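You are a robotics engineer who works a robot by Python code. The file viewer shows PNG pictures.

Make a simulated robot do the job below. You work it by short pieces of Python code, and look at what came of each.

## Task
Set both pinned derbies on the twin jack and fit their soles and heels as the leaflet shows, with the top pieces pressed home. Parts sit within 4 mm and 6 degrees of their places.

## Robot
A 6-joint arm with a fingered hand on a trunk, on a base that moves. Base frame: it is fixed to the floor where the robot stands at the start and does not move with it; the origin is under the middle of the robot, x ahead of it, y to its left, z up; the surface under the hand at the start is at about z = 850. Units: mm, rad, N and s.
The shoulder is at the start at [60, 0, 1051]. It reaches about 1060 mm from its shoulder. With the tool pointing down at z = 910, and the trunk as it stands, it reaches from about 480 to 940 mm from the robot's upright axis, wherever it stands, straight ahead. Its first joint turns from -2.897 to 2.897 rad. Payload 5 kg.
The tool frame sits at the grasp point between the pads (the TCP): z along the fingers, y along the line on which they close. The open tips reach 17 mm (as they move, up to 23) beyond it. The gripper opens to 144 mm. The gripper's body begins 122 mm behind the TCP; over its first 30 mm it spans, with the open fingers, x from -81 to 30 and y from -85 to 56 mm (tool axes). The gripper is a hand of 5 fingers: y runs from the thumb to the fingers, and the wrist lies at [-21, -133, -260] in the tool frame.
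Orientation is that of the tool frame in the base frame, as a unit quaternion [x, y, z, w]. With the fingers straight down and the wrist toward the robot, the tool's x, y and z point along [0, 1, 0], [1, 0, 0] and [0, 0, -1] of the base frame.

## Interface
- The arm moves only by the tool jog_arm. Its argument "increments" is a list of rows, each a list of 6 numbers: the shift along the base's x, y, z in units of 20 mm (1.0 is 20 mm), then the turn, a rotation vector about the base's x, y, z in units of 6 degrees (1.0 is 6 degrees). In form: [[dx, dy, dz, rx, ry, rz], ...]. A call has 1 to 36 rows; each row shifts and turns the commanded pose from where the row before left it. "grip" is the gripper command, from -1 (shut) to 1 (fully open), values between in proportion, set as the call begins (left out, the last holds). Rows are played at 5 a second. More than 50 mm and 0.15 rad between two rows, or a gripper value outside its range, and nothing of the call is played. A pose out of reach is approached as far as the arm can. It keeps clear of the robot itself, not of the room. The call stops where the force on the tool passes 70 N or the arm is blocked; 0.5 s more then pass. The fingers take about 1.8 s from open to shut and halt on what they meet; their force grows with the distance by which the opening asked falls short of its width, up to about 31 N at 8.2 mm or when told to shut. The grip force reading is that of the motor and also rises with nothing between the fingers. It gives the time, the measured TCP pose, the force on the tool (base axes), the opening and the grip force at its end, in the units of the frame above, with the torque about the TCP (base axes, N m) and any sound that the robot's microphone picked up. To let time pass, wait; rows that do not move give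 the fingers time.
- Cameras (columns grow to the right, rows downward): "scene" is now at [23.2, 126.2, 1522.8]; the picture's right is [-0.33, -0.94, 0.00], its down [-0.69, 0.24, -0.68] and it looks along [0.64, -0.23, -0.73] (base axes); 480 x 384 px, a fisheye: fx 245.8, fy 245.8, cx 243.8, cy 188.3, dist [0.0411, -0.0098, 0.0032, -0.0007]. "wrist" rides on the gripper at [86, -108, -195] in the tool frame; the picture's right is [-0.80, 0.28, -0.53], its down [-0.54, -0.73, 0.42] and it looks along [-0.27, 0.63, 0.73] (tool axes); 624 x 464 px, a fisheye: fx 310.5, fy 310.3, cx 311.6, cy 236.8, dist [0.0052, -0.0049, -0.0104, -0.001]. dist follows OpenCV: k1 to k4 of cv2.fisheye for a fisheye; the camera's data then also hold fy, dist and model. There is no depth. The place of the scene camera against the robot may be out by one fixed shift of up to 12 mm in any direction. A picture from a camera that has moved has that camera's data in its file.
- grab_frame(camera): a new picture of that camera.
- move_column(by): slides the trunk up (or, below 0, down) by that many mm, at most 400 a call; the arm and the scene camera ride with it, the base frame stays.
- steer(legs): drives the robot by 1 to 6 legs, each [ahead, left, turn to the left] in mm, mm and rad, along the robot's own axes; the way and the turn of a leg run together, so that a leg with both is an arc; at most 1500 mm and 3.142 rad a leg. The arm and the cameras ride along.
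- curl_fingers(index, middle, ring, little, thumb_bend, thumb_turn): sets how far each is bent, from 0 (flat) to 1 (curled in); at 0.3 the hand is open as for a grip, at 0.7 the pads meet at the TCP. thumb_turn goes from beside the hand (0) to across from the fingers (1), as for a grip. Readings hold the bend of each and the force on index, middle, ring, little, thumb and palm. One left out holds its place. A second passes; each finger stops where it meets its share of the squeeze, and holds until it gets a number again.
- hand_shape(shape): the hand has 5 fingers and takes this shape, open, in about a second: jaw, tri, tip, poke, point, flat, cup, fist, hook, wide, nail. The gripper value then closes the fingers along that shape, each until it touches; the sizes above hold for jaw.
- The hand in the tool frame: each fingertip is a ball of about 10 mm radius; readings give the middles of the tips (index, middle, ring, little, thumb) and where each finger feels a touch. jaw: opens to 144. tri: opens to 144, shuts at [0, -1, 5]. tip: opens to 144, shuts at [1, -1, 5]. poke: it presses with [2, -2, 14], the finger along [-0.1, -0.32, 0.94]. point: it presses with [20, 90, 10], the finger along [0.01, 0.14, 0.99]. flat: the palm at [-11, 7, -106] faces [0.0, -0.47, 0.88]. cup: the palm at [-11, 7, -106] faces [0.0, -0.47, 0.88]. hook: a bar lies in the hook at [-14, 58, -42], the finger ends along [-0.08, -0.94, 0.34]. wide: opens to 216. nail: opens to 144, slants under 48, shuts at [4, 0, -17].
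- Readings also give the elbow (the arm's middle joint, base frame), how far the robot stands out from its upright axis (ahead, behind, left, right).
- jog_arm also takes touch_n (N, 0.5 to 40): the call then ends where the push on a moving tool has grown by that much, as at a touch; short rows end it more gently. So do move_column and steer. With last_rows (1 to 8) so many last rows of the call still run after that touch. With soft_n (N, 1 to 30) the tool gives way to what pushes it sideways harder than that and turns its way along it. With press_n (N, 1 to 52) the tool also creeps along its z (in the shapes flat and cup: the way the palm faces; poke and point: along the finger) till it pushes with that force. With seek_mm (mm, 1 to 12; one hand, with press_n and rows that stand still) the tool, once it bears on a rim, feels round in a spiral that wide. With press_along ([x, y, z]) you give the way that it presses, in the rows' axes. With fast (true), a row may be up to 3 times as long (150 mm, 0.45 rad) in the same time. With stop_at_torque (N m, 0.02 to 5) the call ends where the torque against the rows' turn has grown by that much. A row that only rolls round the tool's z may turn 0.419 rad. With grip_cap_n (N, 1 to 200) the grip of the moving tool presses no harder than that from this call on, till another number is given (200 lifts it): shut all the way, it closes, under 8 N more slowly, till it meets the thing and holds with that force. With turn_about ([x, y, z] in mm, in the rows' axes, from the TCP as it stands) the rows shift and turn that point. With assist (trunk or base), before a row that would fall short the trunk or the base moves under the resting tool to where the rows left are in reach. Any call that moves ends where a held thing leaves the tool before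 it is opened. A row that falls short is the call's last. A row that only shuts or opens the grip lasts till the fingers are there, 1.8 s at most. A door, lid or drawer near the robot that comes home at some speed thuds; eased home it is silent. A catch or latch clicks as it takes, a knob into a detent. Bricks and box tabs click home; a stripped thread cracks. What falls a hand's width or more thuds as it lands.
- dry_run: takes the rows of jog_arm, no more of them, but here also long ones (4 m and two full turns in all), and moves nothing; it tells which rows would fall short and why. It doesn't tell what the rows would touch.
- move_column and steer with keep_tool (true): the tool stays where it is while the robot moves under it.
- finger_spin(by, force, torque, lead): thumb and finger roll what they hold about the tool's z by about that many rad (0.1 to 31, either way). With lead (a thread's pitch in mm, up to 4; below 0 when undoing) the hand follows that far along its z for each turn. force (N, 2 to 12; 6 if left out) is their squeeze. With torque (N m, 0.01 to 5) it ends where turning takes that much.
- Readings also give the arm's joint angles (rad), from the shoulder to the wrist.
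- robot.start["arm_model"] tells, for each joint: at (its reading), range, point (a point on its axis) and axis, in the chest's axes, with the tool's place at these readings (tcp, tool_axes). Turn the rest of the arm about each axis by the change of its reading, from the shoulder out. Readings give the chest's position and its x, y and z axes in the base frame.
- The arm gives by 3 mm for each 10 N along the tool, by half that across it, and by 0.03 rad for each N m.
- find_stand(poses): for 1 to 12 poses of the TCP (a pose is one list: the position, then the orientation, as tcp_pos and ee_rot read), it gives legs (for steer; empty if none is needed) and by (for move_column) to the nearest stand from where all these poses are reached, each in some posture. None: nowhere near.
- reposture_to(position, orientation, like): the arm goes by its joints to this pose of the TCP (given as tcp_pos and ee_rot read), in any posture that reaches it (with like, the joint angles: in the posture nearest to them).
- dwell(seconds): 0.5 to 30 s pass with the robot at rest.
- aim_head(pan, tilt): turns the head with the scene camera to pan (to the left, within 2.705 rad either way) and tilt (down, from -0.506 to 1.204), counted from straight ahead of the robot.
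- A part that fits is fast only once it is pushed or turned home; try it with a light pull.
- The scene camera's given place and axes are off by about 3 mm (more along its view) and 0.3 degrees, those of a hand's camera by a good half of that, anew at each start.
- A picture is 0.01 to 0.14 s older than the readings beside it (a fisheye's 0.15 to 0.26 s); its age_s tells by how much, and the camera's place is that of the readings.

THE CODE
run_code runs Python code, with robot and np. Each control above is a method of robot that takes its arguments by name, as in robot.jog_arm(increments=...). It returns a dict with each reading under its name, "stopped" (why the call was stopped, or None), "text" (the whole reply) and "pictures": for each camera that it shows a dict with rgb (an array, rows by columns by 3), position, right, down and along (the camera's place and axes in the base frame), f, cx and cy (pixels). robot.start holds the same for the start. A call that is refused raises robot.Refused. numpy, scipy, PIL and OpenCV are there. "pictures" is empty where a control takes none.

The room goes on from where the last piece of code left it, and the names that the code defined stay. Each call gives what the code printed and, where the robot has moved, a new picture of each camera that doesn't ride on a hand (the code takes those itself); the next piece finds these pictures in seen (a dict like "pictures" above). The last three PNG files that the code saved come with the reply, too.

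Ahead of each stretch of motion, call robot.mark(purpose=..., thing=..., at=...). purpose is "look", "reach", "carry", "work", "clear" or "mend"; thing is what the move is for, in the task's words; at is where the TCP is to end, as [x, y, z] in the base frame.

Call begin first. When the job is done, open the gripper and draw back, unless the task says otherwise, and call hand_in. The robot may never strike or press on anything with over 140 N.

Request:
begin()

```text
The code runs in /workdir/runs/start0.
clock: 0.0
tcp_pos: [462.7, -236.3, 1163.6]
ee_rot: [0.707, 0.707, 0.0, 0.0]
wrist_force: [-0.2, 0.6, 0.2]
torque: [0.03, 0.0, 0.02]
opening: 143.7
grasp_force: 0.1
shape: jaw
bend: [0.3, 0.3, 0.3, 0.3, 0.3, 0.97]
finger forces: [0.0, 0.0, 0.0, 0.0, 0.1, 0.1]
fingertips: [[8.2, 81.0, 4.9], [-15.8, 82.1, 6.3], [-39.2, 82.4, 1.0], [-60.8, 79.5, -26.1], [0.0, -82.9, 3.5]]
joint angles: [0.763, -0.223, 0.0, 1.841, 0.138, 1.271, -1.253]
elbow: [29.5, 30.5, 1404.9]
trunk travel left (down, up): [-460.0, 130.0]
robot x, y, heading: [-0.4, -1.7, -0.003]
stands out: [570.0, 319.0, 319.0, 324.0]
chest position: [-0.6, -0.8, 1050.0]
chest axes: [[1.0, 0.0, -0.0003], [0.0, 1.0, 0.0001], [0.0003, -0.0001, 1.0]]
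head pan, tilt: [-0.342, 0.82]
at 0 s; pictures: scene
```

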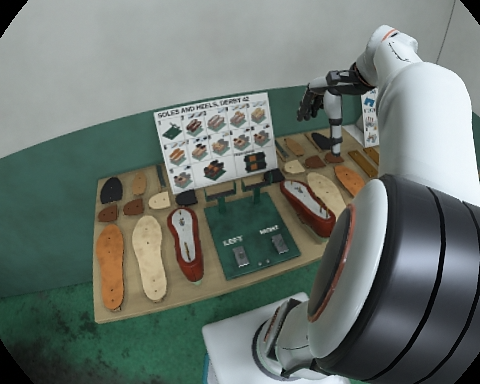

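```python
from PIL import Image
import cv2, os
print(robot.start.keys())
print(robot.start['arm_model'])
r=robot.grab_frame(camera='scene')
p=r['pictures']['scene']
print({k:v for k,v in p.items() if k!='rgb'})
def save(im,name,scale=1,box=None):
    if isinstance(im,dict): im=im['rgb']
    im=np.asarray(im)
    if box is not None: im=im[box[1]:box[3],box[0]:box[2]]
    if scale!=1: im=cv2.resize(im,None,fx=scale,fy=scale,interpolation=cv2.INTER_CUBIC)
    Image.fromarray(im).save(name)
save(p,'scene0.png',4,(80,80,400,330))
r=robot.grab_frame(camera='wrist')
w=r['pictures']['wrist']
print({k:v for k,v in w.items() if k!='rgb'})
save(w,'wrist0.png',2)
print(os.getcwd(), os.listdir('.'))
```

```text
dict_keys(['stopped', 'text', 'clock', 'tcp_pos', 'ee_rot', 'wrist_force', 'torque', 'opening', 'grasp_force', 'shape', 'bend', 'finger forces', 'fingertips', 'joint angles', 'elbow', 'trunk travel left (down, up)', 'robot x, y, heading', 'stands out', 'chest position', 'chest axes', 'head pan, tilt', 'pictures', 'arm_model'])
{'at': [0.76306, -0.22323, 0.0, 1.8415, 0.1384, 1.2699, -1.2528], 'range': [[-2.86234, 2.86234], [-1.46608, 2.05949], [0.0, 0.0], [0.03491, 2.56563], [-2.86234, 2.86234], [-2.86234, 2.86234], [-3.00197, 3.00197]], 'point': [[59.7, 0.1, -171.4], [59.7, 0.1, 0.3], [42.7, 16.4, 103.7], [30.6, 27.9, 353.9], [126.7, -64.0, 386.8], [328.1, -256.6, 373.6], [370.3, -256.6, 317.7]], 'axis': [[0.0003, -0.0001, -1.0], [0.6911, 0.7228, 0.0001], [0.0, 0.0, 0.0], [0.6911, 0.7228, 0.0001], [0.722, -0.6903, -0.0473], [0.9579, 0.2707, 0.0958], [0.602, 0.0, -0.7985]], 'slides': [False, False, False, False, False, False, False], 'tcp': [461.5, -235.3, 113.4], 'tool_axes': [[0.0001, 1.0, 0.0], [1.0, -0.0001, 0.0003], [0.0003, 0.0, -1.0]]}
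{'position': array([  23.2,  126.2, 1522.8]), 'right': array([-0.3347, -0.9423,  0.    ]), 'down': array([-0.6899,  0.245 , -0.6812]), 'along': array([ 0.6419, -0.228 , -0.7321]), 'f': 245.8, 'cx': 243.8, 'cy': 188.3, 'fy': 245.8, 'dist': array([ 0.0411, -0.0098,  0.0032, -0.0007]), 'model': 'fisheye', 'age_s': 0.189}
{'position': array([ 355.1, -150.1, 1358.7]), 'right': array([ 0.285 , -0.7965,  0.5333]), 'down': array([-0.7256, -0.5428, -0.4229]), 'along': array([ 0.6263, -0.2665, -0.7327]), 'f': 310.5, 'cx': 311.6, 'cy': 236.8, 'fy': 310.3, 'dist': array([ 0.0052, -0.0049, -0.0104, -0.001 ]), 'model': 'fisheye', 'age_s': 0.234}
/workdir/runs/start0 ['now.json', '.link', '.new', '.mark', 'wrist0.png', '.shown', 'scene0.png', 'printed.txt', 'pics']
at 0 s; pictures: scene0.png, wrist0.png
```

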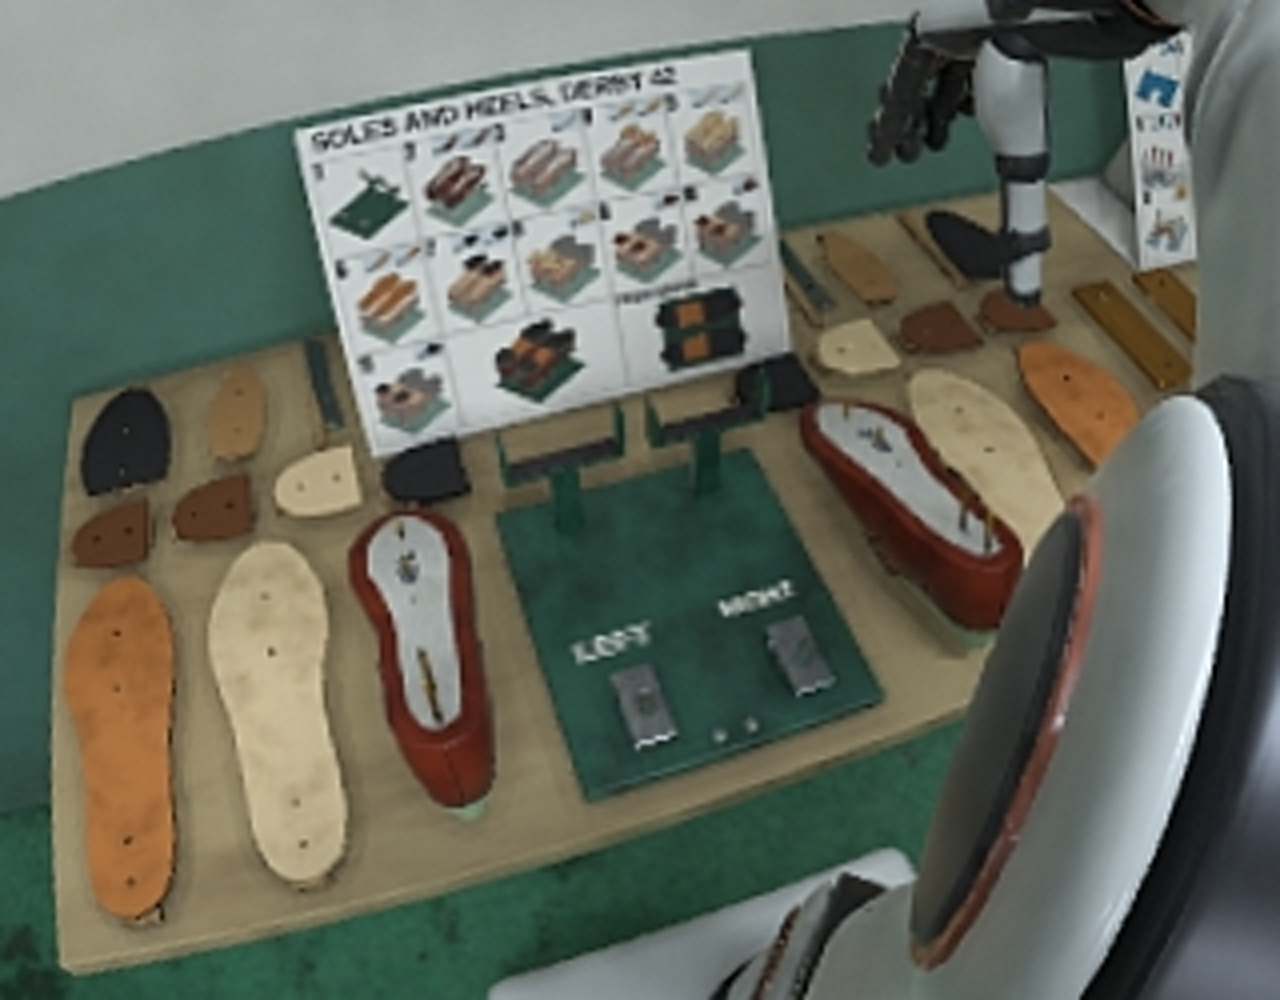

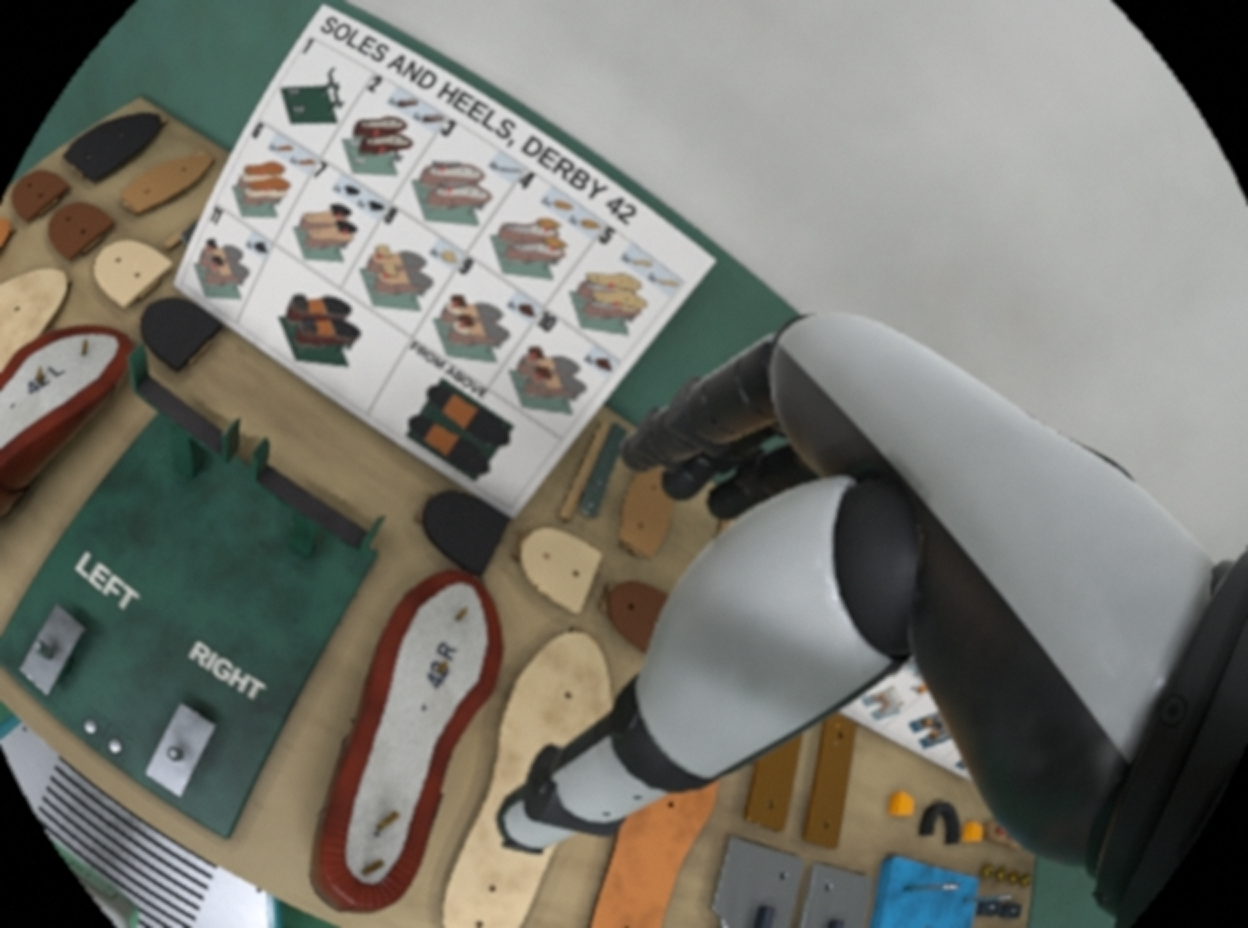

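```python
from scipy.spatial.transform import Rotation as Rot
from scipy.optimize import least_squares
import pickle
def proj(c,P):
    P=np.asarray(P,float); d=P-c['position']
    x=d@c['right']; y=d@c['down']; z=d@c['along']
    r=np.hypot(x,y); th=np.arctan2(r,z); k=c['dist']
    td=th*(1+k[0]*th**2+k[1]*th**4+k[2]*th**6+k[3]*th**8)
    s=td/np.maximum(r,1e-9)
    return np.stack([c['cx']+c['f']*x*s, c['cy']+c['fy']*y*s],-1)
def ray(c,uv):
    uv=np.asarray(uv,float)
    a=(uv[...,0]-c['cx'])/c['f']; b=(uv[...,1]-c['cy'])/c['fy']
    td=np.hypot(a,b); th=td.copy(); k=c['dist']
    for i in range(20):
        f=th*(1+k[0]*th**2+k[1]*th**4+k[2]*th**6+k[3]*th**8)-td
        df=1+3*k[0]*th**2+5*k[1]*th**4+7*k[2]*th**6+9*k[3]*th**8
        th=th-f/df
    s=np.sin(th)/np.maximum(td,1e-9)
    d=(a*s)[...,None]*c['right']+(b*s)[...,None]*c['down']+np.cos(th)[...,None]*c['along']
    return d/np.linalg.norm(d,axis=-1,keepdims=True)
def onz(c,uv,z):
    d=ray(c,uv); t=(z-c['position'][2])/d[...,2]
    return c['position']+t[...,None]*d
def tri(obs):
    A=np.zeros((3,3));b=np.zeros(3)
    for c,uv in obs:
        d=ray(c,uv);M=np.eye(3)-np.outer(d,d);A+=M;b+=M@c['position']
    P=np.linalg.solve(A,b)
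    return P,[np.round(proj(c,P)-np.array(uv),1) for c,uv in obs]
def plane_img(c,O,U,V,W,H,interp=cv2.INTER_CUBIC):
    jj,ii=np.meshgrid(np.arange(W),np.arange(H))
    P=np.asarray(O)+jj[...,None]*np.asarray(U)+ii[...,None]*np.asarray(V)
    uv=proj(c,P).astype(np.float32)
    return cv2.remap(np.ascontiguousarray(c['rgb']),uv[...,0],uv[...,1],interp)
def ortho(c,z,x0,x1,y0,y1,s=2,grid=50,lab=True):
    # picture: up=+x, left=+y
    W=int((y1-y0)*s);H=int((x1-x0)*s)
    im=plane_img(c,[x1,y1,z],[0,-1/s,0],[-1/s,0,0],W,H).copy()
    if grid:
        ov=im.copy()
        for x in range(int(np.ceil(x0/grid))*grid,int(x1)+1,grid):
            i=int(round((x1-x)*s)); cv2.line(ov,(0,i),(W,i),(0,255,255),1)
        for y in range(int(np.ceil(y0/grid))*grid,int(y1)+1,grid):
            j=int(round((y1-y)*s)); cv2.line(ov,(j,0),(j,H),(0,255,255),1)
        im=cv2.addWeighted(ov,0.25,im,0.75,0)
        if lab:
          for x in range(int(np.ceil(x0/grid))*grid,int(x1)+1,grid):
            i=int(round((x1-x)*s)); cv2.putText(im,str(x),(2,i-2),0,0.4,(255,255,0),1)
          for y in range(int(np.ceil(y0/grid))*grid,int(y1)+1,grid):
            j=int(round((y1-y)*s)); cv2.putText(im,str(y),(j+2,12),0,0.4,(255,255,0),1)
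    return im
def multi(cam,n=6):
    ps=[robot.grab_frame(camera=cam)['pictures'][cam] for i in range(n)]
    c=dict(ps[-1]); c['rgb']=np.clip(np.mean([q['rgb'].astype(float) for q in ps],0)+0.5,0,255).astype(np.uint8)
    return c
S0=multi('scene'); W0=multi('wrist')
print(np.abs(S0['rgb'].astype(int)-p['rgb']).mean(),np.abs(W0['rgb'].astype(int)-w['rgb']).mean())
save(ortho(S0,850,250,850,-600,600,1.3),'o_s.png')
save(ortho(W0,850,250,850,-600,600,1.3),'o_w.png')
# leaflet corners
sc=np.array([[296,130],[750,50],[790,352],[372,456]])/4+80-0.375
wc=np.array([[324,4],[716,262],[511,516],[174,285]])/2-0.25
L=[]
for a,b in zip(sc,wc):
    P,e=tri([(S0,a),(W0,b)]);print(P.round(1),e);L.append(P)
L=np.array(L)
Wd=1500;Hd=int(Wd*np.linalg.norm(L[3]-L[0])/np.linalg.norm(L[1]-L[0]))
save(plane_img(W0,L[0],(L[1]-L[0])/Wd,(L[3]-L[0])/Hd,Wd,Hd),'leaf.png')
```

```text
0.6187120225694445 5.232136936339523
[ 815.3  174.8 1118.6] [array([0.3, 1.3]), array([ 1.4, -2.1])]
[ 800.3 -243.2 1124.7] [array([0.2, 1. ]), array([ 1.3, -1.9])]
[ 652.4 -238.1  873.2] [array([0.3, 0.2]), array([-0.1, -0.7])]
[664.5 175.2 857. ] [array([0.7, 0.9]), array([ 0.4, -2.1])]
at 0 s; pictures: o_s.png, o_w.png, leaf.png
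```

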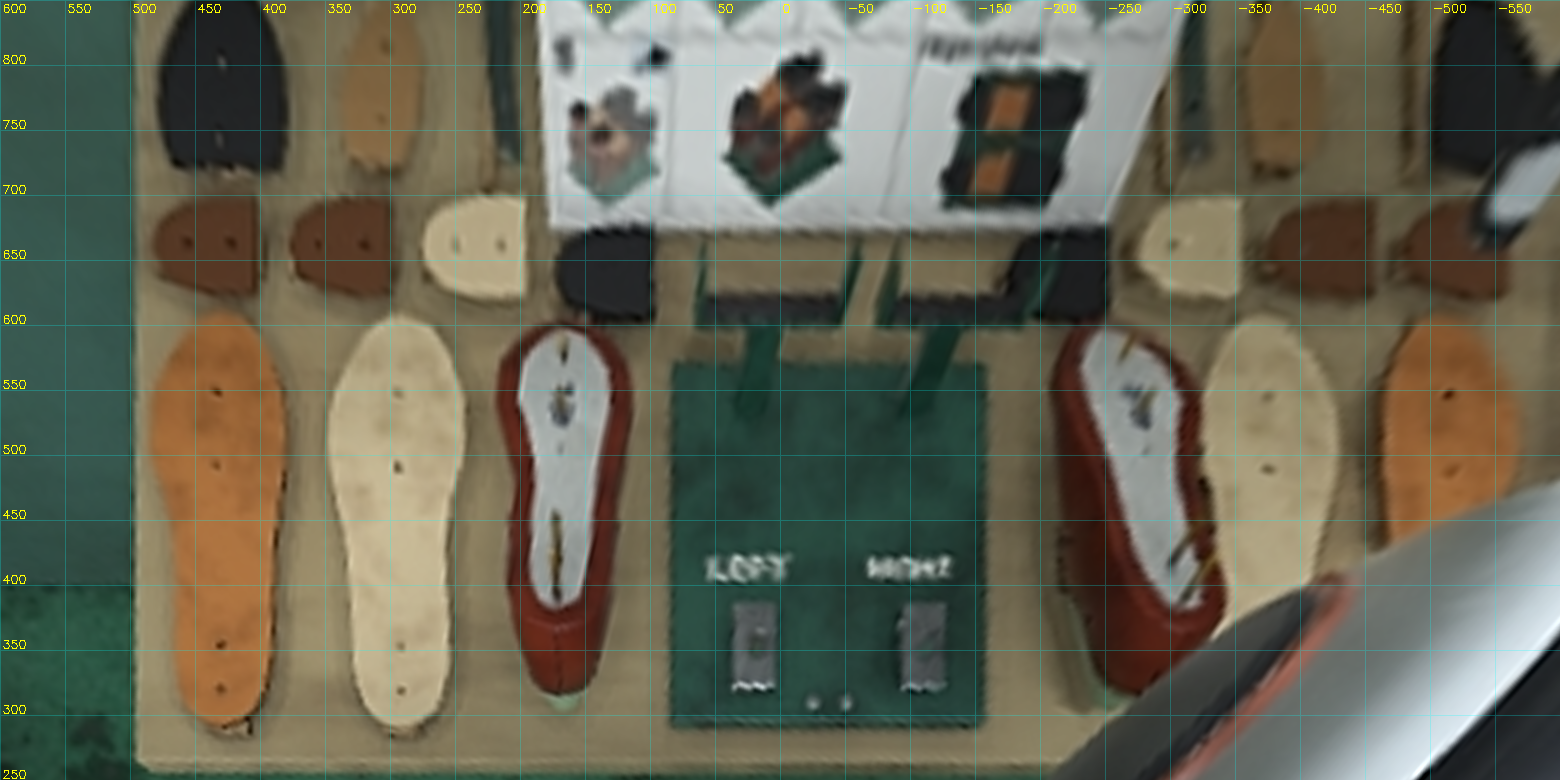

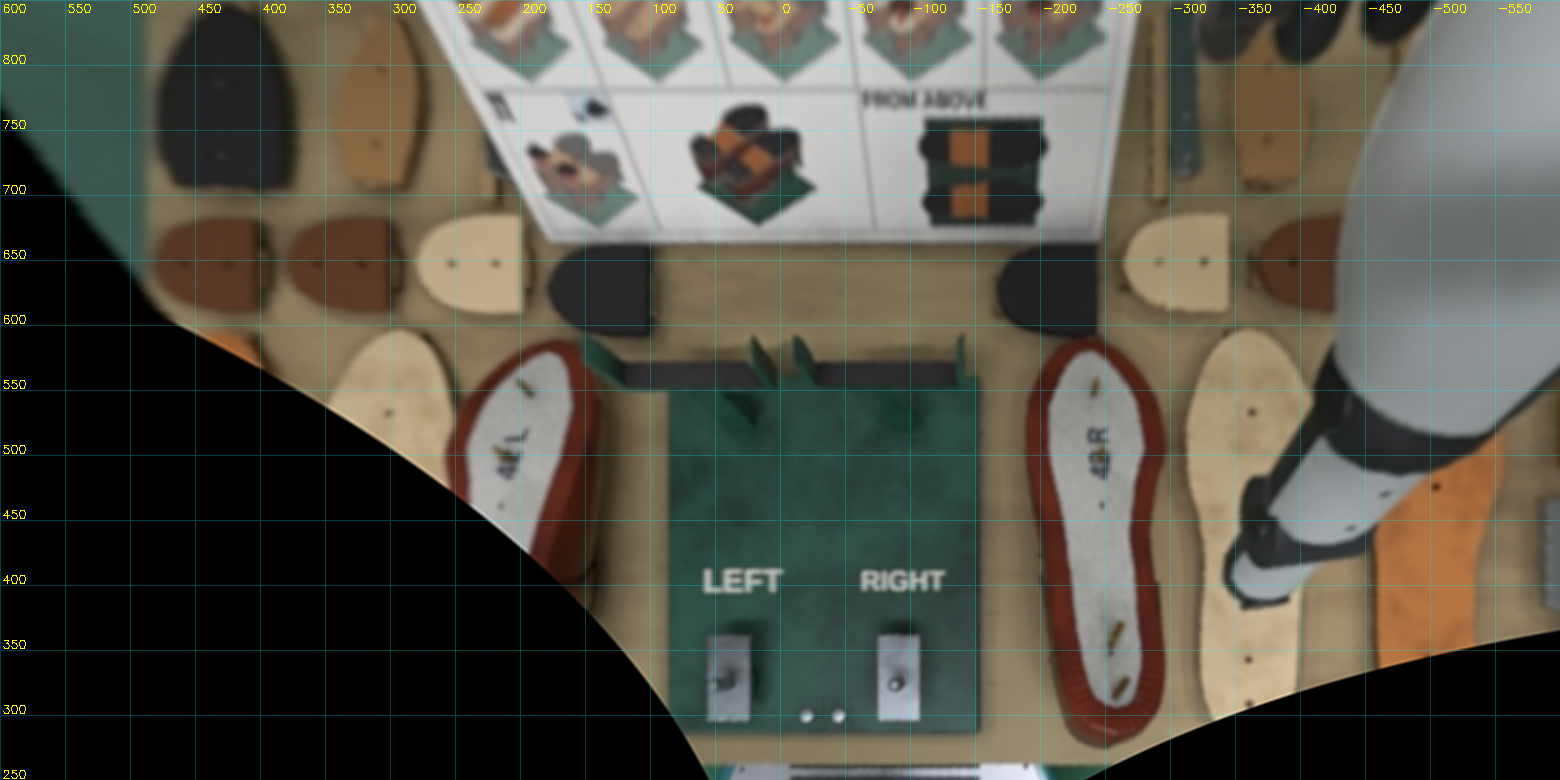

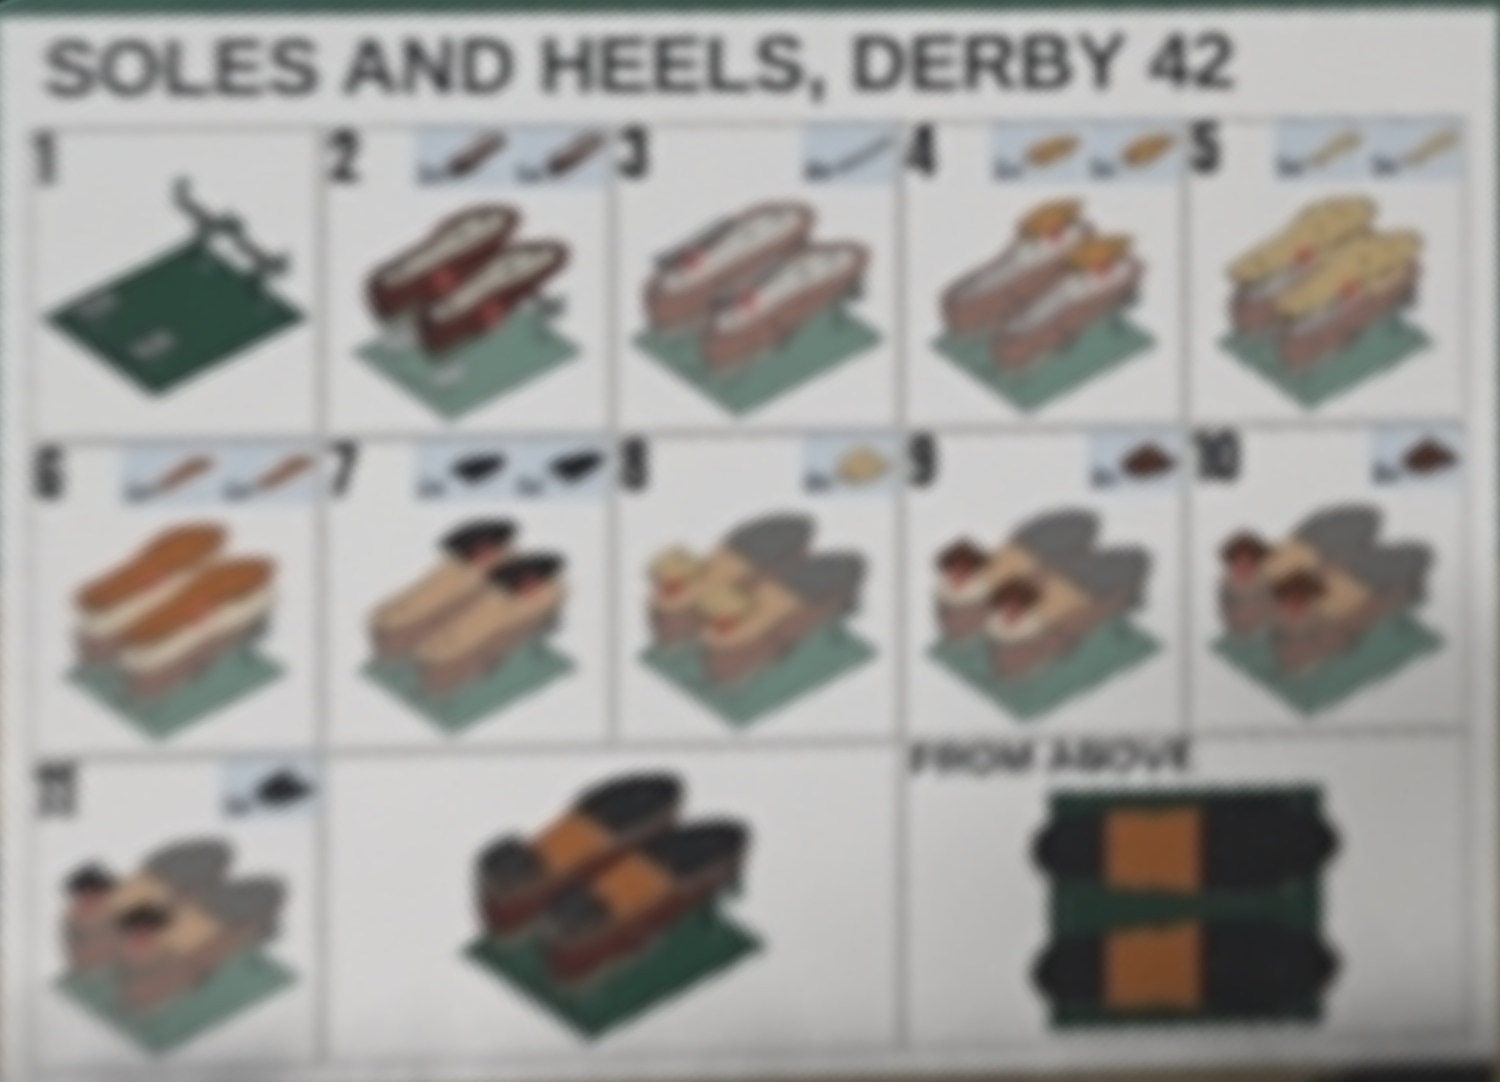

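```python
ws=[robot.grab_frame(camera='wrist')['pictures']['wrist'] for i in range(4)]
for q in ws: print(q['position'],q['rgb'].mean(),np.abs(q['rgb'].astype(int)-ws[0]['rgb']).mean(),np.abs(q['rgb'].astype(int)-w['rgb']).mean())
save(W0,'a.png',4,(0,150,330,464))
save(W0,'b.png',5,(180,190,440,464))
save(S0,'c.png',7,(85,150,300,330))
```

```text
[ 355.1 -150.1 1358.7] 115.95644640620395 0.0 1.3116756926024167
[ 355.1 -150.1 1358.7] 107.89539930555556 8.075771809608016 9.18426724137931
[ 355.1 -150.1 1358.7] 116.2223741895078 0.8511146570144414 1.1226134228558797
[ 355.1 -150.1 1358.7] 111.10583485300619 4.871776451517831 5.97712662098438
at 0 s; pictures: a.png, b.png, c.png
```

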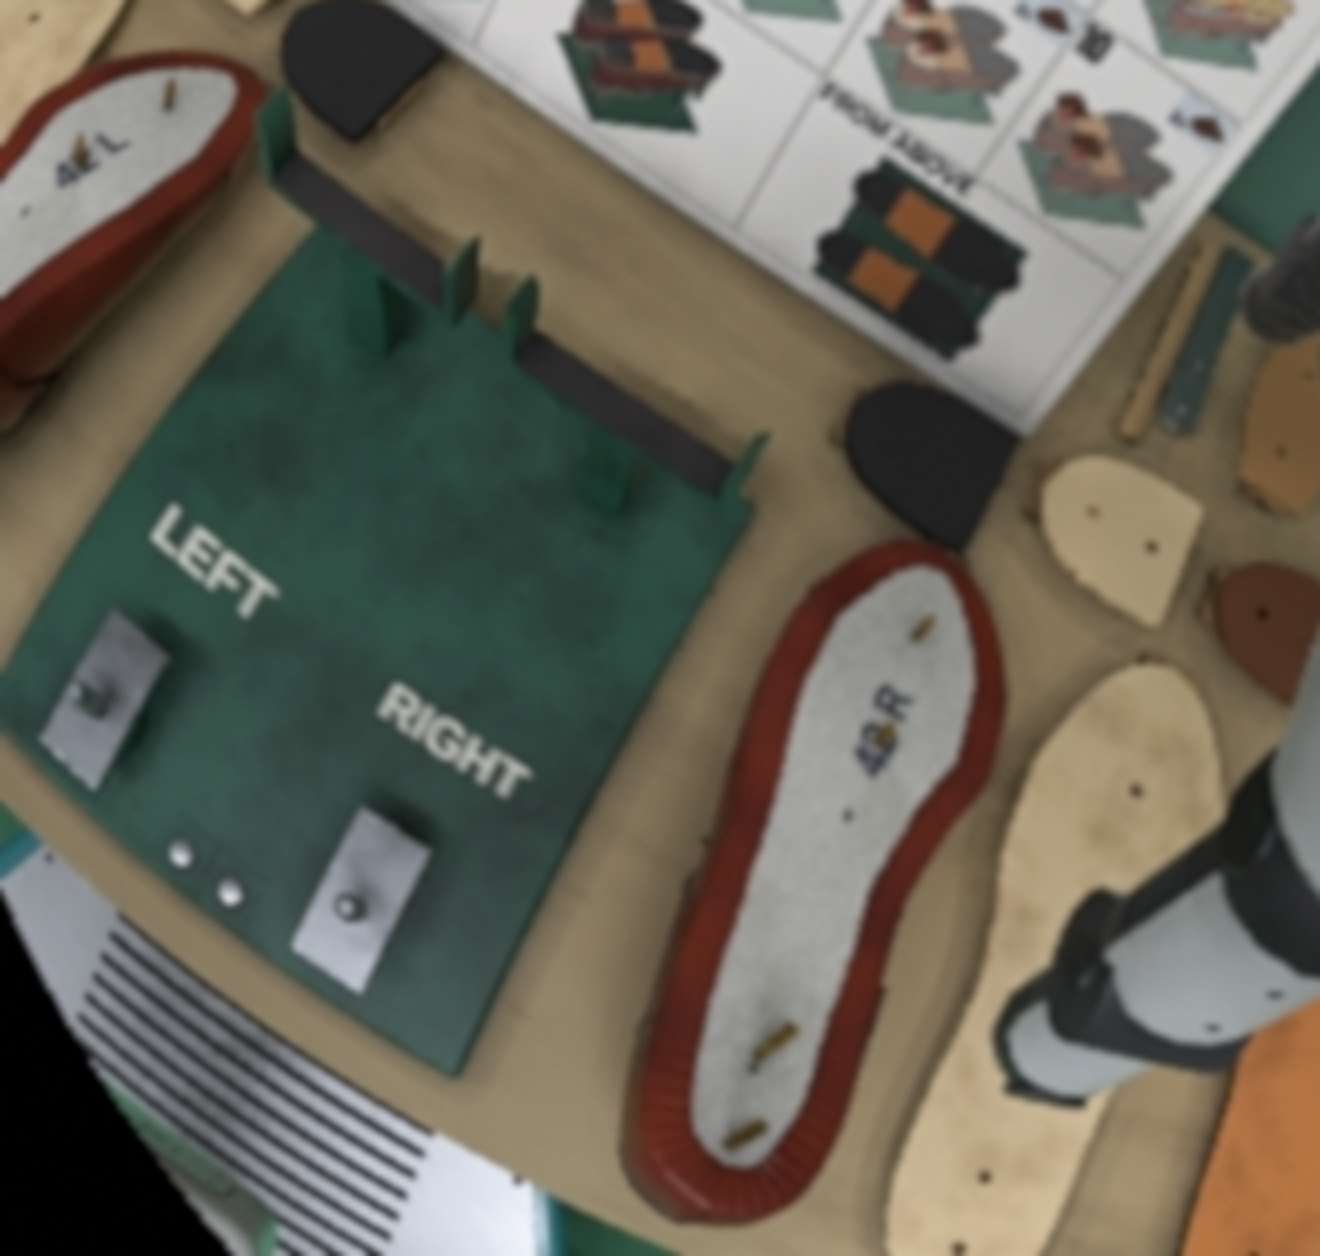

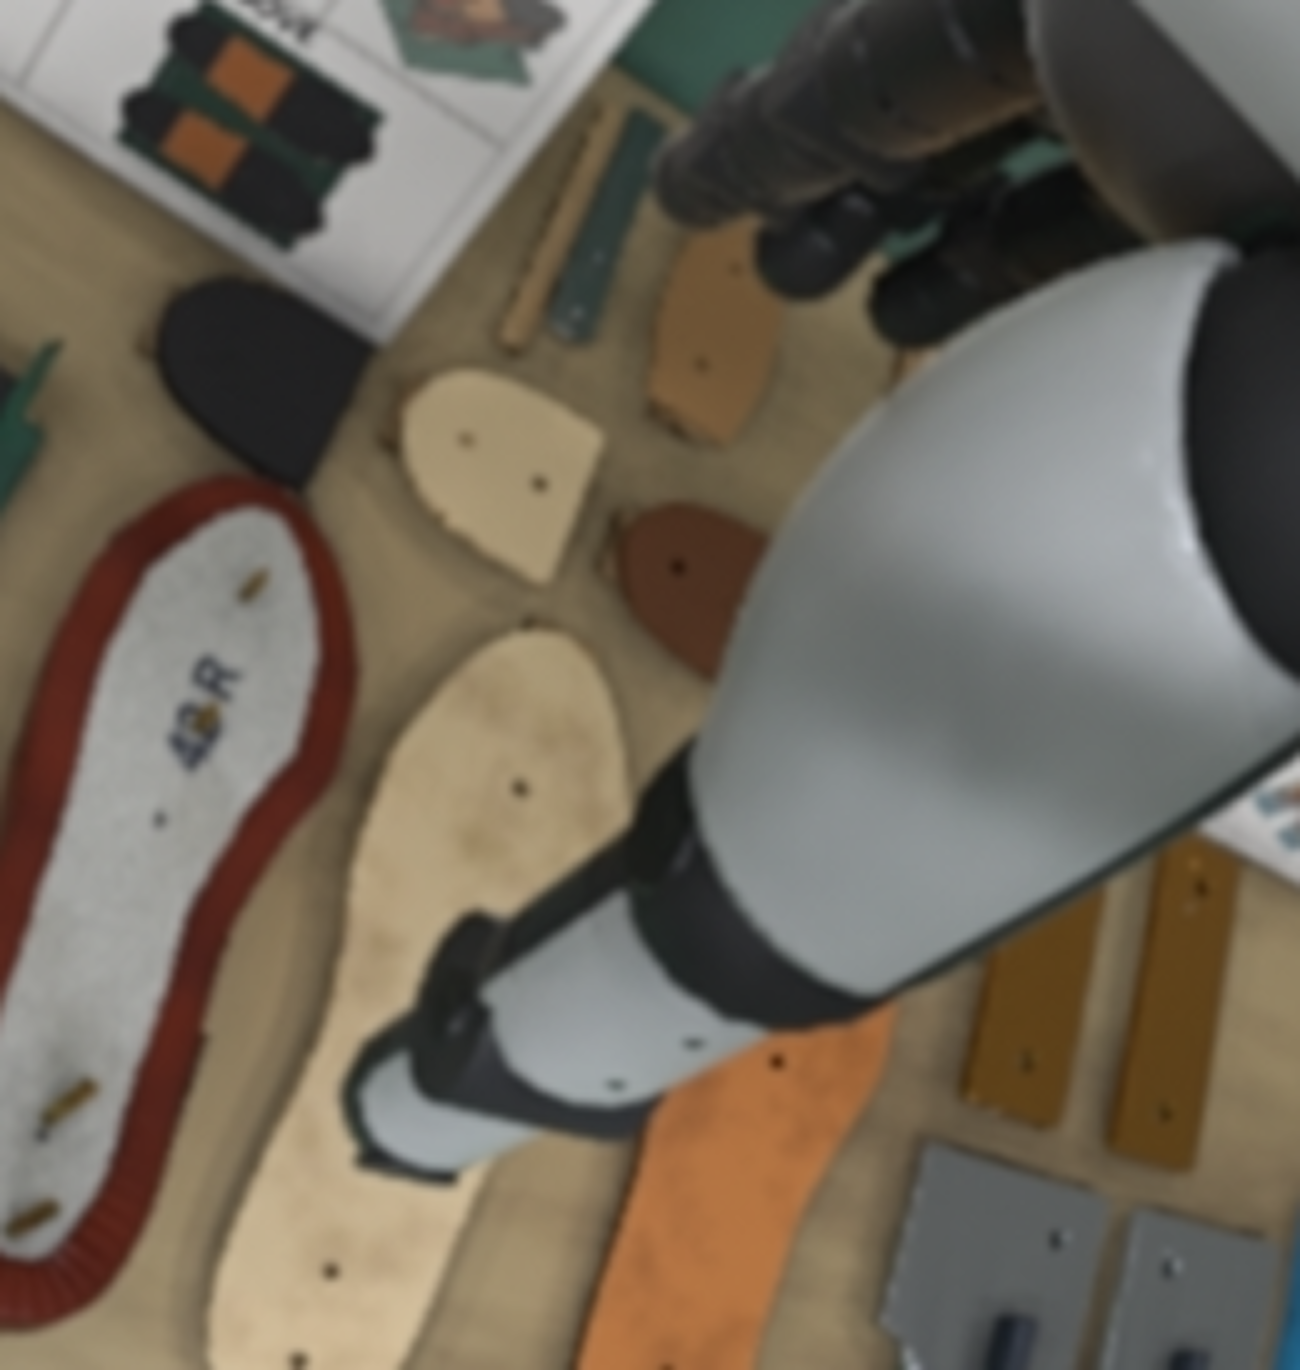

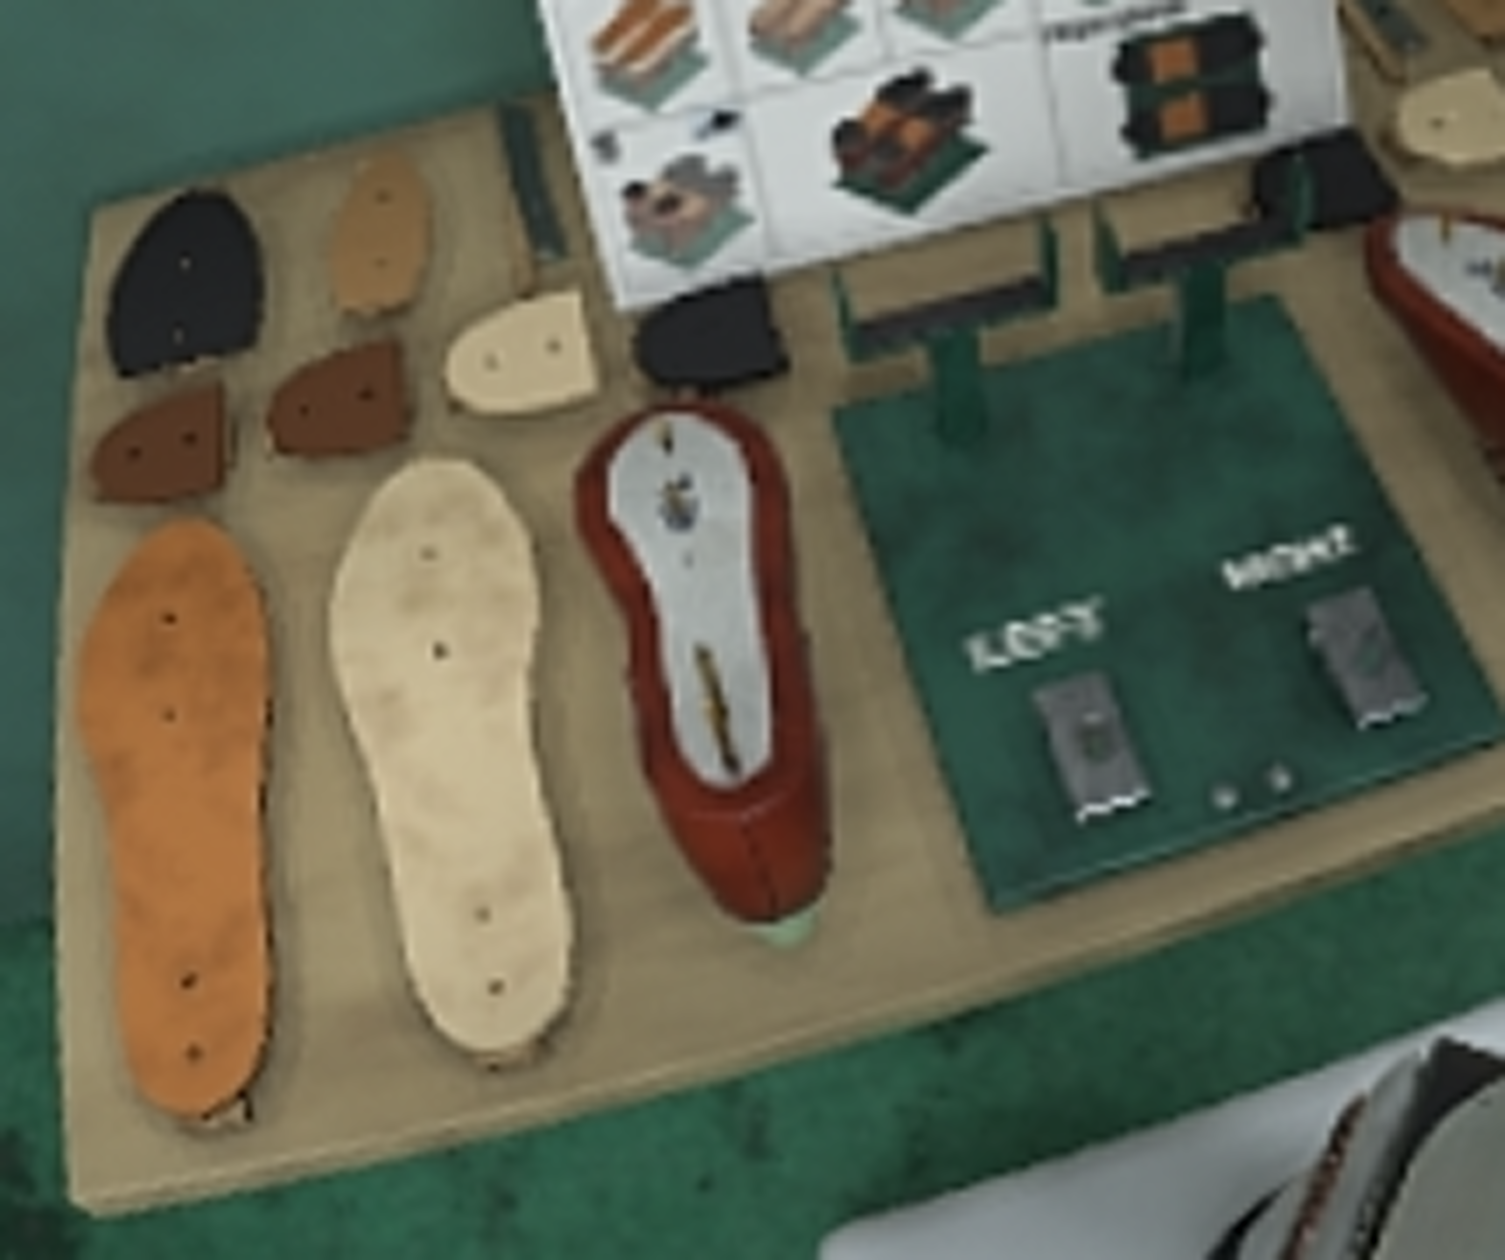

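```python
def z2p(U,scale,x0,y0): return (np.array(U,float)+0.5)/scale-0.5+np.array([x0,y0])
A=lambda U: z2p(U,4,0,150); B=lambda U: z2p(U,5,180,190); C=lambda U: z2p(U,7,85,150); D=lambda U:z2p(U,4,80,80); E=lambda U:z2p(U,2,0,0)
feat={
'bolt1':(C((1225,797)),A((180,853))),
'bolt2':(C((1280,778)),A((230,890))),
'plateNR':(D((884,697)),A((460,1075))),
'plateFR':(D((750,450)),A((752,505))),
'Lpad_FL':(C((1033,685)),A((117,610))),
'Lpad_FR':(C((1106,670)),A((170,657))),
'Lpad_NL':(C((1078,815)),A((40,740))),
'Lpad_NR':(C((1150,795)),A((95,788))),
'Rpad_FL':(C((1308,600)),A((364,805))),
'Rpad_FR':(C((1372,587)),A((432,848))),
'Rpad_NL':(C((1360,725)),A((292,945))),
'Rpad_NR':(C((1425,705)),A((360,993))),
'Lshankpin':(C((689,558)),A((25,211))),
'Rshankpin':(D((898,463)),A((848,816))),
'Lcream1':(C((490,361)),E((118,260))),
'Lcream2':(C((553,346)),E((137,274))),
'Rcream1':(D((838,350)),B((466,439))),
'Rmid1':(D((961,410)),B((519,788))),
'Lmid1':(C((429,553)),A((36,18))),
'Rout2':(D((1100,415)),B((777,1061))),
'Lpin1base':(C((668,452)),A((168,110))),
'Rpin1base':(D((846,416)),A((915,640))),
'Rpin4base':(D((990,546)),A((725,1146))),
'Rpin4top':(D((988,508)),A((765,1124))),
'Rpin3base':(D((962,525)),A((757,1056))),
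'Rpin3top':(D((966,490)),A((797,1028))),
'restL_Rtop':(C((1048,215)),A((476,238))),
'restR_Ltop':(C((1097,205)),A((535,278))),
'restL_nearR':(C((1055,303)),A((452,322))),
'Lheelcorner':(C((598,390)),E((126,307))),
'Lheelcorner2':(C((580,291)),E((172,264))),
'Rheelcorner':(D((901,366)),B((546,584))),
'Rheelcorner2':(D((868,319)),B((605,435))),
}
for k,(a,b) in feat.items():
    P,e=tri([(S0,a),(W0,b)]);print(k,P.round(1),e)
```

```text
bolt1 [302.2 -22.8 865. ] [array([0.4, 0.2]), array([-0.2, -0.8])]
bolt2 [302.6 -47.2 865.5] [array([0.2, 0.1]), array([-0.1, -0.4])]
plateNR [ 290.4 -153.2  857.9] [array([0.2, 0. ]), array([-0.2, -0.3])]
plateFR [ 552.8 -150.9  866.7] [array([-0.1, -0. ]), array([0. , 0.2])]
Lpad_FL [363.3  38.5 893.3] [array([0.9, 0.5]), array([-0.4, -2.1])]
Lpad_FR [361.8   8.8 893.1] [array([0.3, 0.2]), array([-0.1, -0.7])]
Lpad_NL [302.1  40.4 892.1] [array([0.7, 0.4]), array([-0.4, -1.6])]
Lpad_NR [302.4  11.  890.8] [array([0.3, 0.2]), array([-0.2, -0.8])]
Rpad_FL [362.1 -82.3 898.6] [array([0.2, 0.1]), array([-0.2, -0.6])]
Rpad_FR [ 361.8 -111.3  894.4] [array([-0.3, -0.1]), array([0.2, 0.6])]
Rpad_NL [302.4 -81.  891. ] [array([0.3, 0.1]), array([-0.2, -0.6])]
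Rpad_NR [ 301.5 -110.   891. ] [array([0.1, 0. ]), array([-0.1, -0.3])]
Lshankpin [447.4 162.  927.2] [array([0.7, 0.7]), array([ 0.1, -1.9])]
Rshankpin [ 444.1 -231.3  934.1] [array([0.1, 0. ]), array([-0.1, -0.2])]
Lcream1 [644.  245.3 863.7] [array([0.7, 0.9]), array([ 0.4, -2.1])]
Lcream2 [643.1 211.4 865.1] [array([0.6, 0.7]), array([ 0.3, -1.7])]
Rcream1 [ 633.7 -282.   878.9] [array([0.5, 0.2]), array([-0.3, -1. ])]
Rmid1 [ 520.4 -351.1  882.1] [array([-0.6, -0.1]), array([0.7, 1.2])]
Lmid1 [529.8 287.1 868.2] [array([0.7, 0.8]), array([ 0.2, -1.9])]
Rout2 [ 468.4 -486.2  879.1] [array([-0.5,  0.1]), array([0.8, 0.7])]
Lpin1base [531.1 162.6 895.6] [array([0.6, 0.7]), array([ 0.1, -1.8])]
Rpin1base [ 523.8 -229.   911.1] [array([0.5, 0.2]), array([-0.4, -1.1])]
Rpin4base [ 322.8 -231.3  974.4] [array([-0.4, -0. ]), array([0.6, 0.8])]
Rpin4top [ 336.8 -232.2 1000.8] [array([0.2, 0. ]), array([-0.2, -0.4])]
Rpin3base [ 353.9 -231.   961.3] [array([0., 0.]), array([-0. , -0.1])]
Rpin3top [ 366.5 -234.1  986.5] [array([-0.3, -0. ]), array([0.4, 0.6])]
restL_Rtop [527.8 -24.3 990.9] [array([0.6, 0.6]), array([ 0., -2.])]
restR_Ltop [530.5 -47.9 986.6] [array([0.6, 0.6]), array([-0., -2.])]
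restL_nearR [516.5 -22.7 946.3] [array([0.6, 0.5]), array([-0.1, -1.8])]
Lheelcorner [610.3 192.8 859.8] [array([0.6, 0.8]), array([ 0.3, -1.8])]
Lheelcorner2 [677.6 192.4 864.1] [array([0.6, 0.8]), array([ 0.3, -1.8])]
Rheelcorner [ 601.8 -336.   870.4] [array([-0.,  0.]), array([0., 0.])]
Rheelcorner2 [ 666.2 -332.5  879.8] [array([0.2, 0.1]), array([-0.1, -0.5])]
at 0 s; pictures: none, as the robot has not moved
```

```python
def adj(c,dp,dr):
    c2=dict(c); R=Rot.from_rotvec(dr).as_matrix()
    c2['position']=c['position']+dp
    for k in('right','down','along'): c2[k]=R@c[k]
    return c2
keys=list(feat)
same=[['bolt1','bolt2'],['plateNR','plateFR'],['Lpad_FL','Lpad_FR','Lpad_NL','Lpad_NR','Rpad_FL','Rpad_FR','Rpad_NL','Rpad_NR'],['Lshankpin','Rshankpin'],['Lcream1','Lcream2','Rcream1','Lheelcorner','Lheelcorner2','Rheelcorner','Rheelcorner2'],['Rmid1','Lmid1'],['Lpin1base','Rpin1base'],['restL_Rtop','restR_Ltop']]
def res(x):
    s=adj(S0,x[:3],x[3:6]); P=x[6:].reshape(-1,3); r=[]
    for k,Q in zip(keys,P):
        r+=list((proj(s,Q)-feat[k][0])/0.5)+list((proj(W0,Q)-feat[k][1])/0.5)
    for g in same:
        z=np.array([P[keys.index(k),2] for k in g]); r+=list((z-z.mean())/0.5)
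    r+=list(x[:3]/8)+list(x[3:6]/0.005)
    return np.array(r)
x0=np.r_[np.zeros(6),np.concatenate([tri([(S0,feat[k][0]),(W0,feat[k][1])])[0] for k in keys])]
sol=least_squares(res,x0,loss='soft_l1')
print(sol.x[:3],np.degrees(sol.x[3:6]),sol.cost)
for k,Q in zip(keys,sol.x[6:].reshape(-1,3)): print(k,Q.round(1))
Sdp,Sdr=sol.x[:3].copy(),sol.x[3:6].copy()

AM=robot.start['arm_model']
q0=np.array(AM['at']); PT=np.array(AM['point']); AX=np.array(AM['axis']); RG=np.array(AM['range'])
T0p=np.array(AM['tcp']); T0R=np.array(AM['tool_axes']).T
def fk(q,full=False):
    R=np.eye(3);t=np.zeros(3);pts=[]
    for i in range(7):
        pts.append(R@PT[i]+t)
        if i==2: continue
        Ri=Rot.from_rotvec(AX[i]/np.linalg.norm(AX[i])*(q[i]-q0[i])).as_matrix()
        t=t+R@(PT[i]-Ri@PT[i]); R=R@Ri
    if full: return R@T0p+t,R@T0R,np.array(pts)
    return R@T0p+t,R@T0R
act=[0,1,3,4,5,6]
def ik(p,R,chest,qi=None):
    qi=q0.copy() if qi is None else np.array(qi,float)
    def f(v):
        q=qi.copy();q[act]=v;pp,RR=fk(q)
        return np.r_[(pp+chest-p)/100,Rot.from_matrix(RR@R.T).as_rotvec()]
    s=least_squares(f,np.clip(qi[act],RG[act,0]+1e-3,RG[act,1]-1e-3),bounds=(RG[act,0],RG[act,1]))
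    q=qi.copy();q[act]=s.x
    return q,np.linalg.norm(s.fun)
def Rdown(yaw):  # yaw: direction of tool y in base, deg
    a=np.radians(yaw); y=np.array([np.cos(a),np.sin(a),0]); z=np.array([0,0,-1.]); return np.stack([np.cross(y,z),y,z],1)
ch=np.array([-0.6,-0.8,1050.])
for yaw in (90,-90,0):
  for P in ([400,160,930],[400,-235,930],[400,25,1000],[400,-95,1000],[330,25,1020],[330,-95,1020],[410,430,875],[410,-490,875],[770,430,875],[770,-490,875],[640,440,875],[640,-490,875],[770,200,875],[770,-300,875]):
    q=q0.copy()
    for s in np.linspace(0,1,6)[1:]:
        q,e=ik(np.array([462.7,-236.3,1163.6])*(1-s)+s*np.array(P),Rdown(yaw*s),ch,q)
    print(yaw,P,q.round(2),round(e,3))
```

```text
[-2.33728851  0.27259678 -7.14512442] [-0.01121933  0.12280524  0.18171843] 13.380767310490619
bolt1 [300.4 -21.4 855.8]
bolt2 [301.  -45.8 855.8]
plateNR [ 288.8 -153.6  847.4]
plateFR [ 560.4 -151.1  847.5]
Lpad_FL [361.7  40.5 883. ]
Lpad_FR [361.2  11.3 883. ]
Lpad_NL [299.9  42.3 883. ]
Lpad_NR [300.6  12.9 883. ]
Rpad_FL [361.9 -81.  883.1]
Rpad_FR [ 362.3 -109.8  883. ]
Rpad_NL [300.8 -80.2 882.9]
Rpad_NR [ 300.1 -109.5  882.9]
Lshankpin [446.8 165.3 918.9]
Rshankpin [ 447.1 -234.4  918.9]
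Lcream1 [646.2 250.  852.7]
Lcream2 [646.8 216.9 852.7]
Rcream1 [ 647.7 -290.4  852.7]
Rmid1 [ 529.3 -358.7  859.8]
Lmid1 [529.6 290.9 859.8]
Rout2 [ 473.3 -496.6  861.1]
Lpin1base [531.4 165.7 887.4]
Rpin1base [ 531.8 -234.4  887.5]
Rpin4base [ 322.4 -232.8  962.8]
Rpin4top [ 336.  -235.1  989.4]
Rpin3base [ 353.8 -233.6  948.9]
Rpin3top [ 367.2 -236.4  973.7]
restL_Rtop [531.8 -21.8 977.3]
restR_Ltop [532.5 -46.9 977.2]
restL_nearR [518.9 -20.9 934.4]
Lheelcorner [610.4 195.2 852.6]
Lheelcorner2 [681.1 197.  852.7]
Rheelcorner [ 610.5 -342.6  852.7]
Rheelcorner2 [ 683.1 -343.4  852.7]
90 [400, 160, 930] [-0.08 -0.08  0.    2.29  0.44  1.21 -2.28] 0.0
90 [400, -235, 930] [ 0.78  0.3   0.    1.82 -0.14  1.79 -3.  ] 0.055
90 [400, 25, 1000] [ 0.29 -0.13  0.    2.16  0.14  1.64 -2.56] 0.0
90 [400, -95, 1000] [ 0.56  0.01  0.    2.02 -0.04  1.83 -2.85] 0.0
90 [330, 25, 1020] [ 0.35 -0.35  0.    2.3   0.06  1.77 -2.62] 0.0
90 [330, -95, 1020] [ 0.66 -0.17  0.    2.15 -0.14  1.95 -2.96] 0.0
90 [410, 430, 875] [-0.67  0.3   0.    1.99  0.74  0.73 -1.8 ] 0.0
90 [410, -490, 875] [ 0.99  0.81  0.    1.13 -0.34  1.89 -3.  ] 0.295
90 [770, 430, 875] [-0.39  1.36  0.    0.21  0.18  1.51 -1.7 ] 0.087
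90 [770, -490, 875] [ 0.71  1.34  0.    0.21  0.03  1.66 -2.78] 0.651
90 [640, 440, 875] [-0.47  0.82  0.    1.17  0.4   1.13 -1.77] 0.0
90 [640, -490, 875] [ 0.81  1.31  0.    0.23 -0.26  2.12 -3.  ] 0.352
90 [770, 200, 875] [-0.09  1.05  0.    0.75  0.19  1.59 -2.11] 0.0
90 [770, -300, 875] [ 0.54  1.34  0.    0.21 -0.09  2.01 -2.72] 0.29
-90 [400, 160, 930] [-0.74  0.11  0.    2.08 -0.99  1.73  1.96] 0.0
-90 [400, -235, 930] [ 0.31 -0.16  0.    2.37 -1.11  1.05  1.51] 0.0
-90 [400, 25, 1000] [-0.46 -0.19  0.    2.22 -1.12  1.76  1.65] 0.0
-90 [400, -95, 1000] [-0.12 -0.3   0.    2.31 -1.12  1.54  1.49] 0.0
-90 [330, 25, 1020] [-0.57 -0.4   0.    2.34 -1.16  1.93  1.61] 0.0
-90 [330, -95, 1020] [-0.15 -0.54  0.    2.44 -1.16  1.68  1.38] 0.0
-90 [410, 430, 875] [-1.04  0.75  0.    1.29 -1.01  2.07  1.97] 0.0
-90 [410, -490, 875] [ 0.82  0.32  0.    1.96 -1.07  0.63  1.31] 0.0
-90 [770, 430, 875] [-0.69  1.35  0.    0.21 -1.16  1.94  1.56] 0.415
-90 [770, -490, 875] [ 0.48  1.35  0.    0.21 -1.03  1.5   0.75] 0.042
-90 [640, 440, 875] [-0.8   1.34  0.    0.21 -1.46  2.48  1.29] 0.129
-90 [640, -490, 875] [ 0.57  0.78  0.    1.24 -0.99  1.03  1.12] 0.0
-90 [770, 200, 875] [-0.45  1.35  0.    0.21 -1.46  2.33  1.07] 0.009
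-90 [770, -300, 875] [ 0.24  0.94  0.    0.96 -1.08  1.39  1.19] 0.0
0 [400, 160, 930] [-0.59 -0.4   0.    2.57 -0.85  0.65  0.93] 0.034
0 [400, -235, 930] [ 0.89 -0.17  0.    2.39  0.65  0.78 -1.71] 0.0
0 [400, 25, 1000] [-0.02 -0.68  0.    2.57 -0.21  0.72 -0.15] 0.006
0 [400, -95, 1000] [ 0.51 -0.58  0.    2.51  0.27  0.8  -1.01] 0.0
0 [330, 25, 1020] [-0.04 -0.87  0.    2.57 -0.32  1.05 -0.24] 0.109
0 [330, -95, 1020] [ 0.69 -0.79  0.    2.57  0.2   1.09 -1.2 ] 0.019
0 [410, 430, 875] [-1.08  0.27  0.    2.03 -1.14  0.85  1.53] 0.0
0 [410, -490, 875] [ 1.17  0.49  0.    1.71  0.56  0.99 -1.97] 0.0
0 [770, 430, 875] [-0.62  0.93  0.    0.97 -0.76  0.89  0.68] 0.0
0 [770, -490, 875] [ 0.72  1.35  0.    0.21  0.1   1.28 -1.19] 0.025
0 [640, 440, 875] [-0.75  0.63  0.    1.48 -0.93  0.77  1.05] 0.0
0 [640, -490, 875] [ 0.85  0.83  0.    1.15  0.41  0.96 -1.48] 0.0
0 [770, 200, 875] [-0.3   0.61  0.    1.51 -0.57  0.5   0.52] 0.0
0 [770, -300, 875] [ 0.51  0.77  0.    1.25  0.35  0.71 -1.05] 0.0
at 0 s; pictures: none, as the robot has not moved
```

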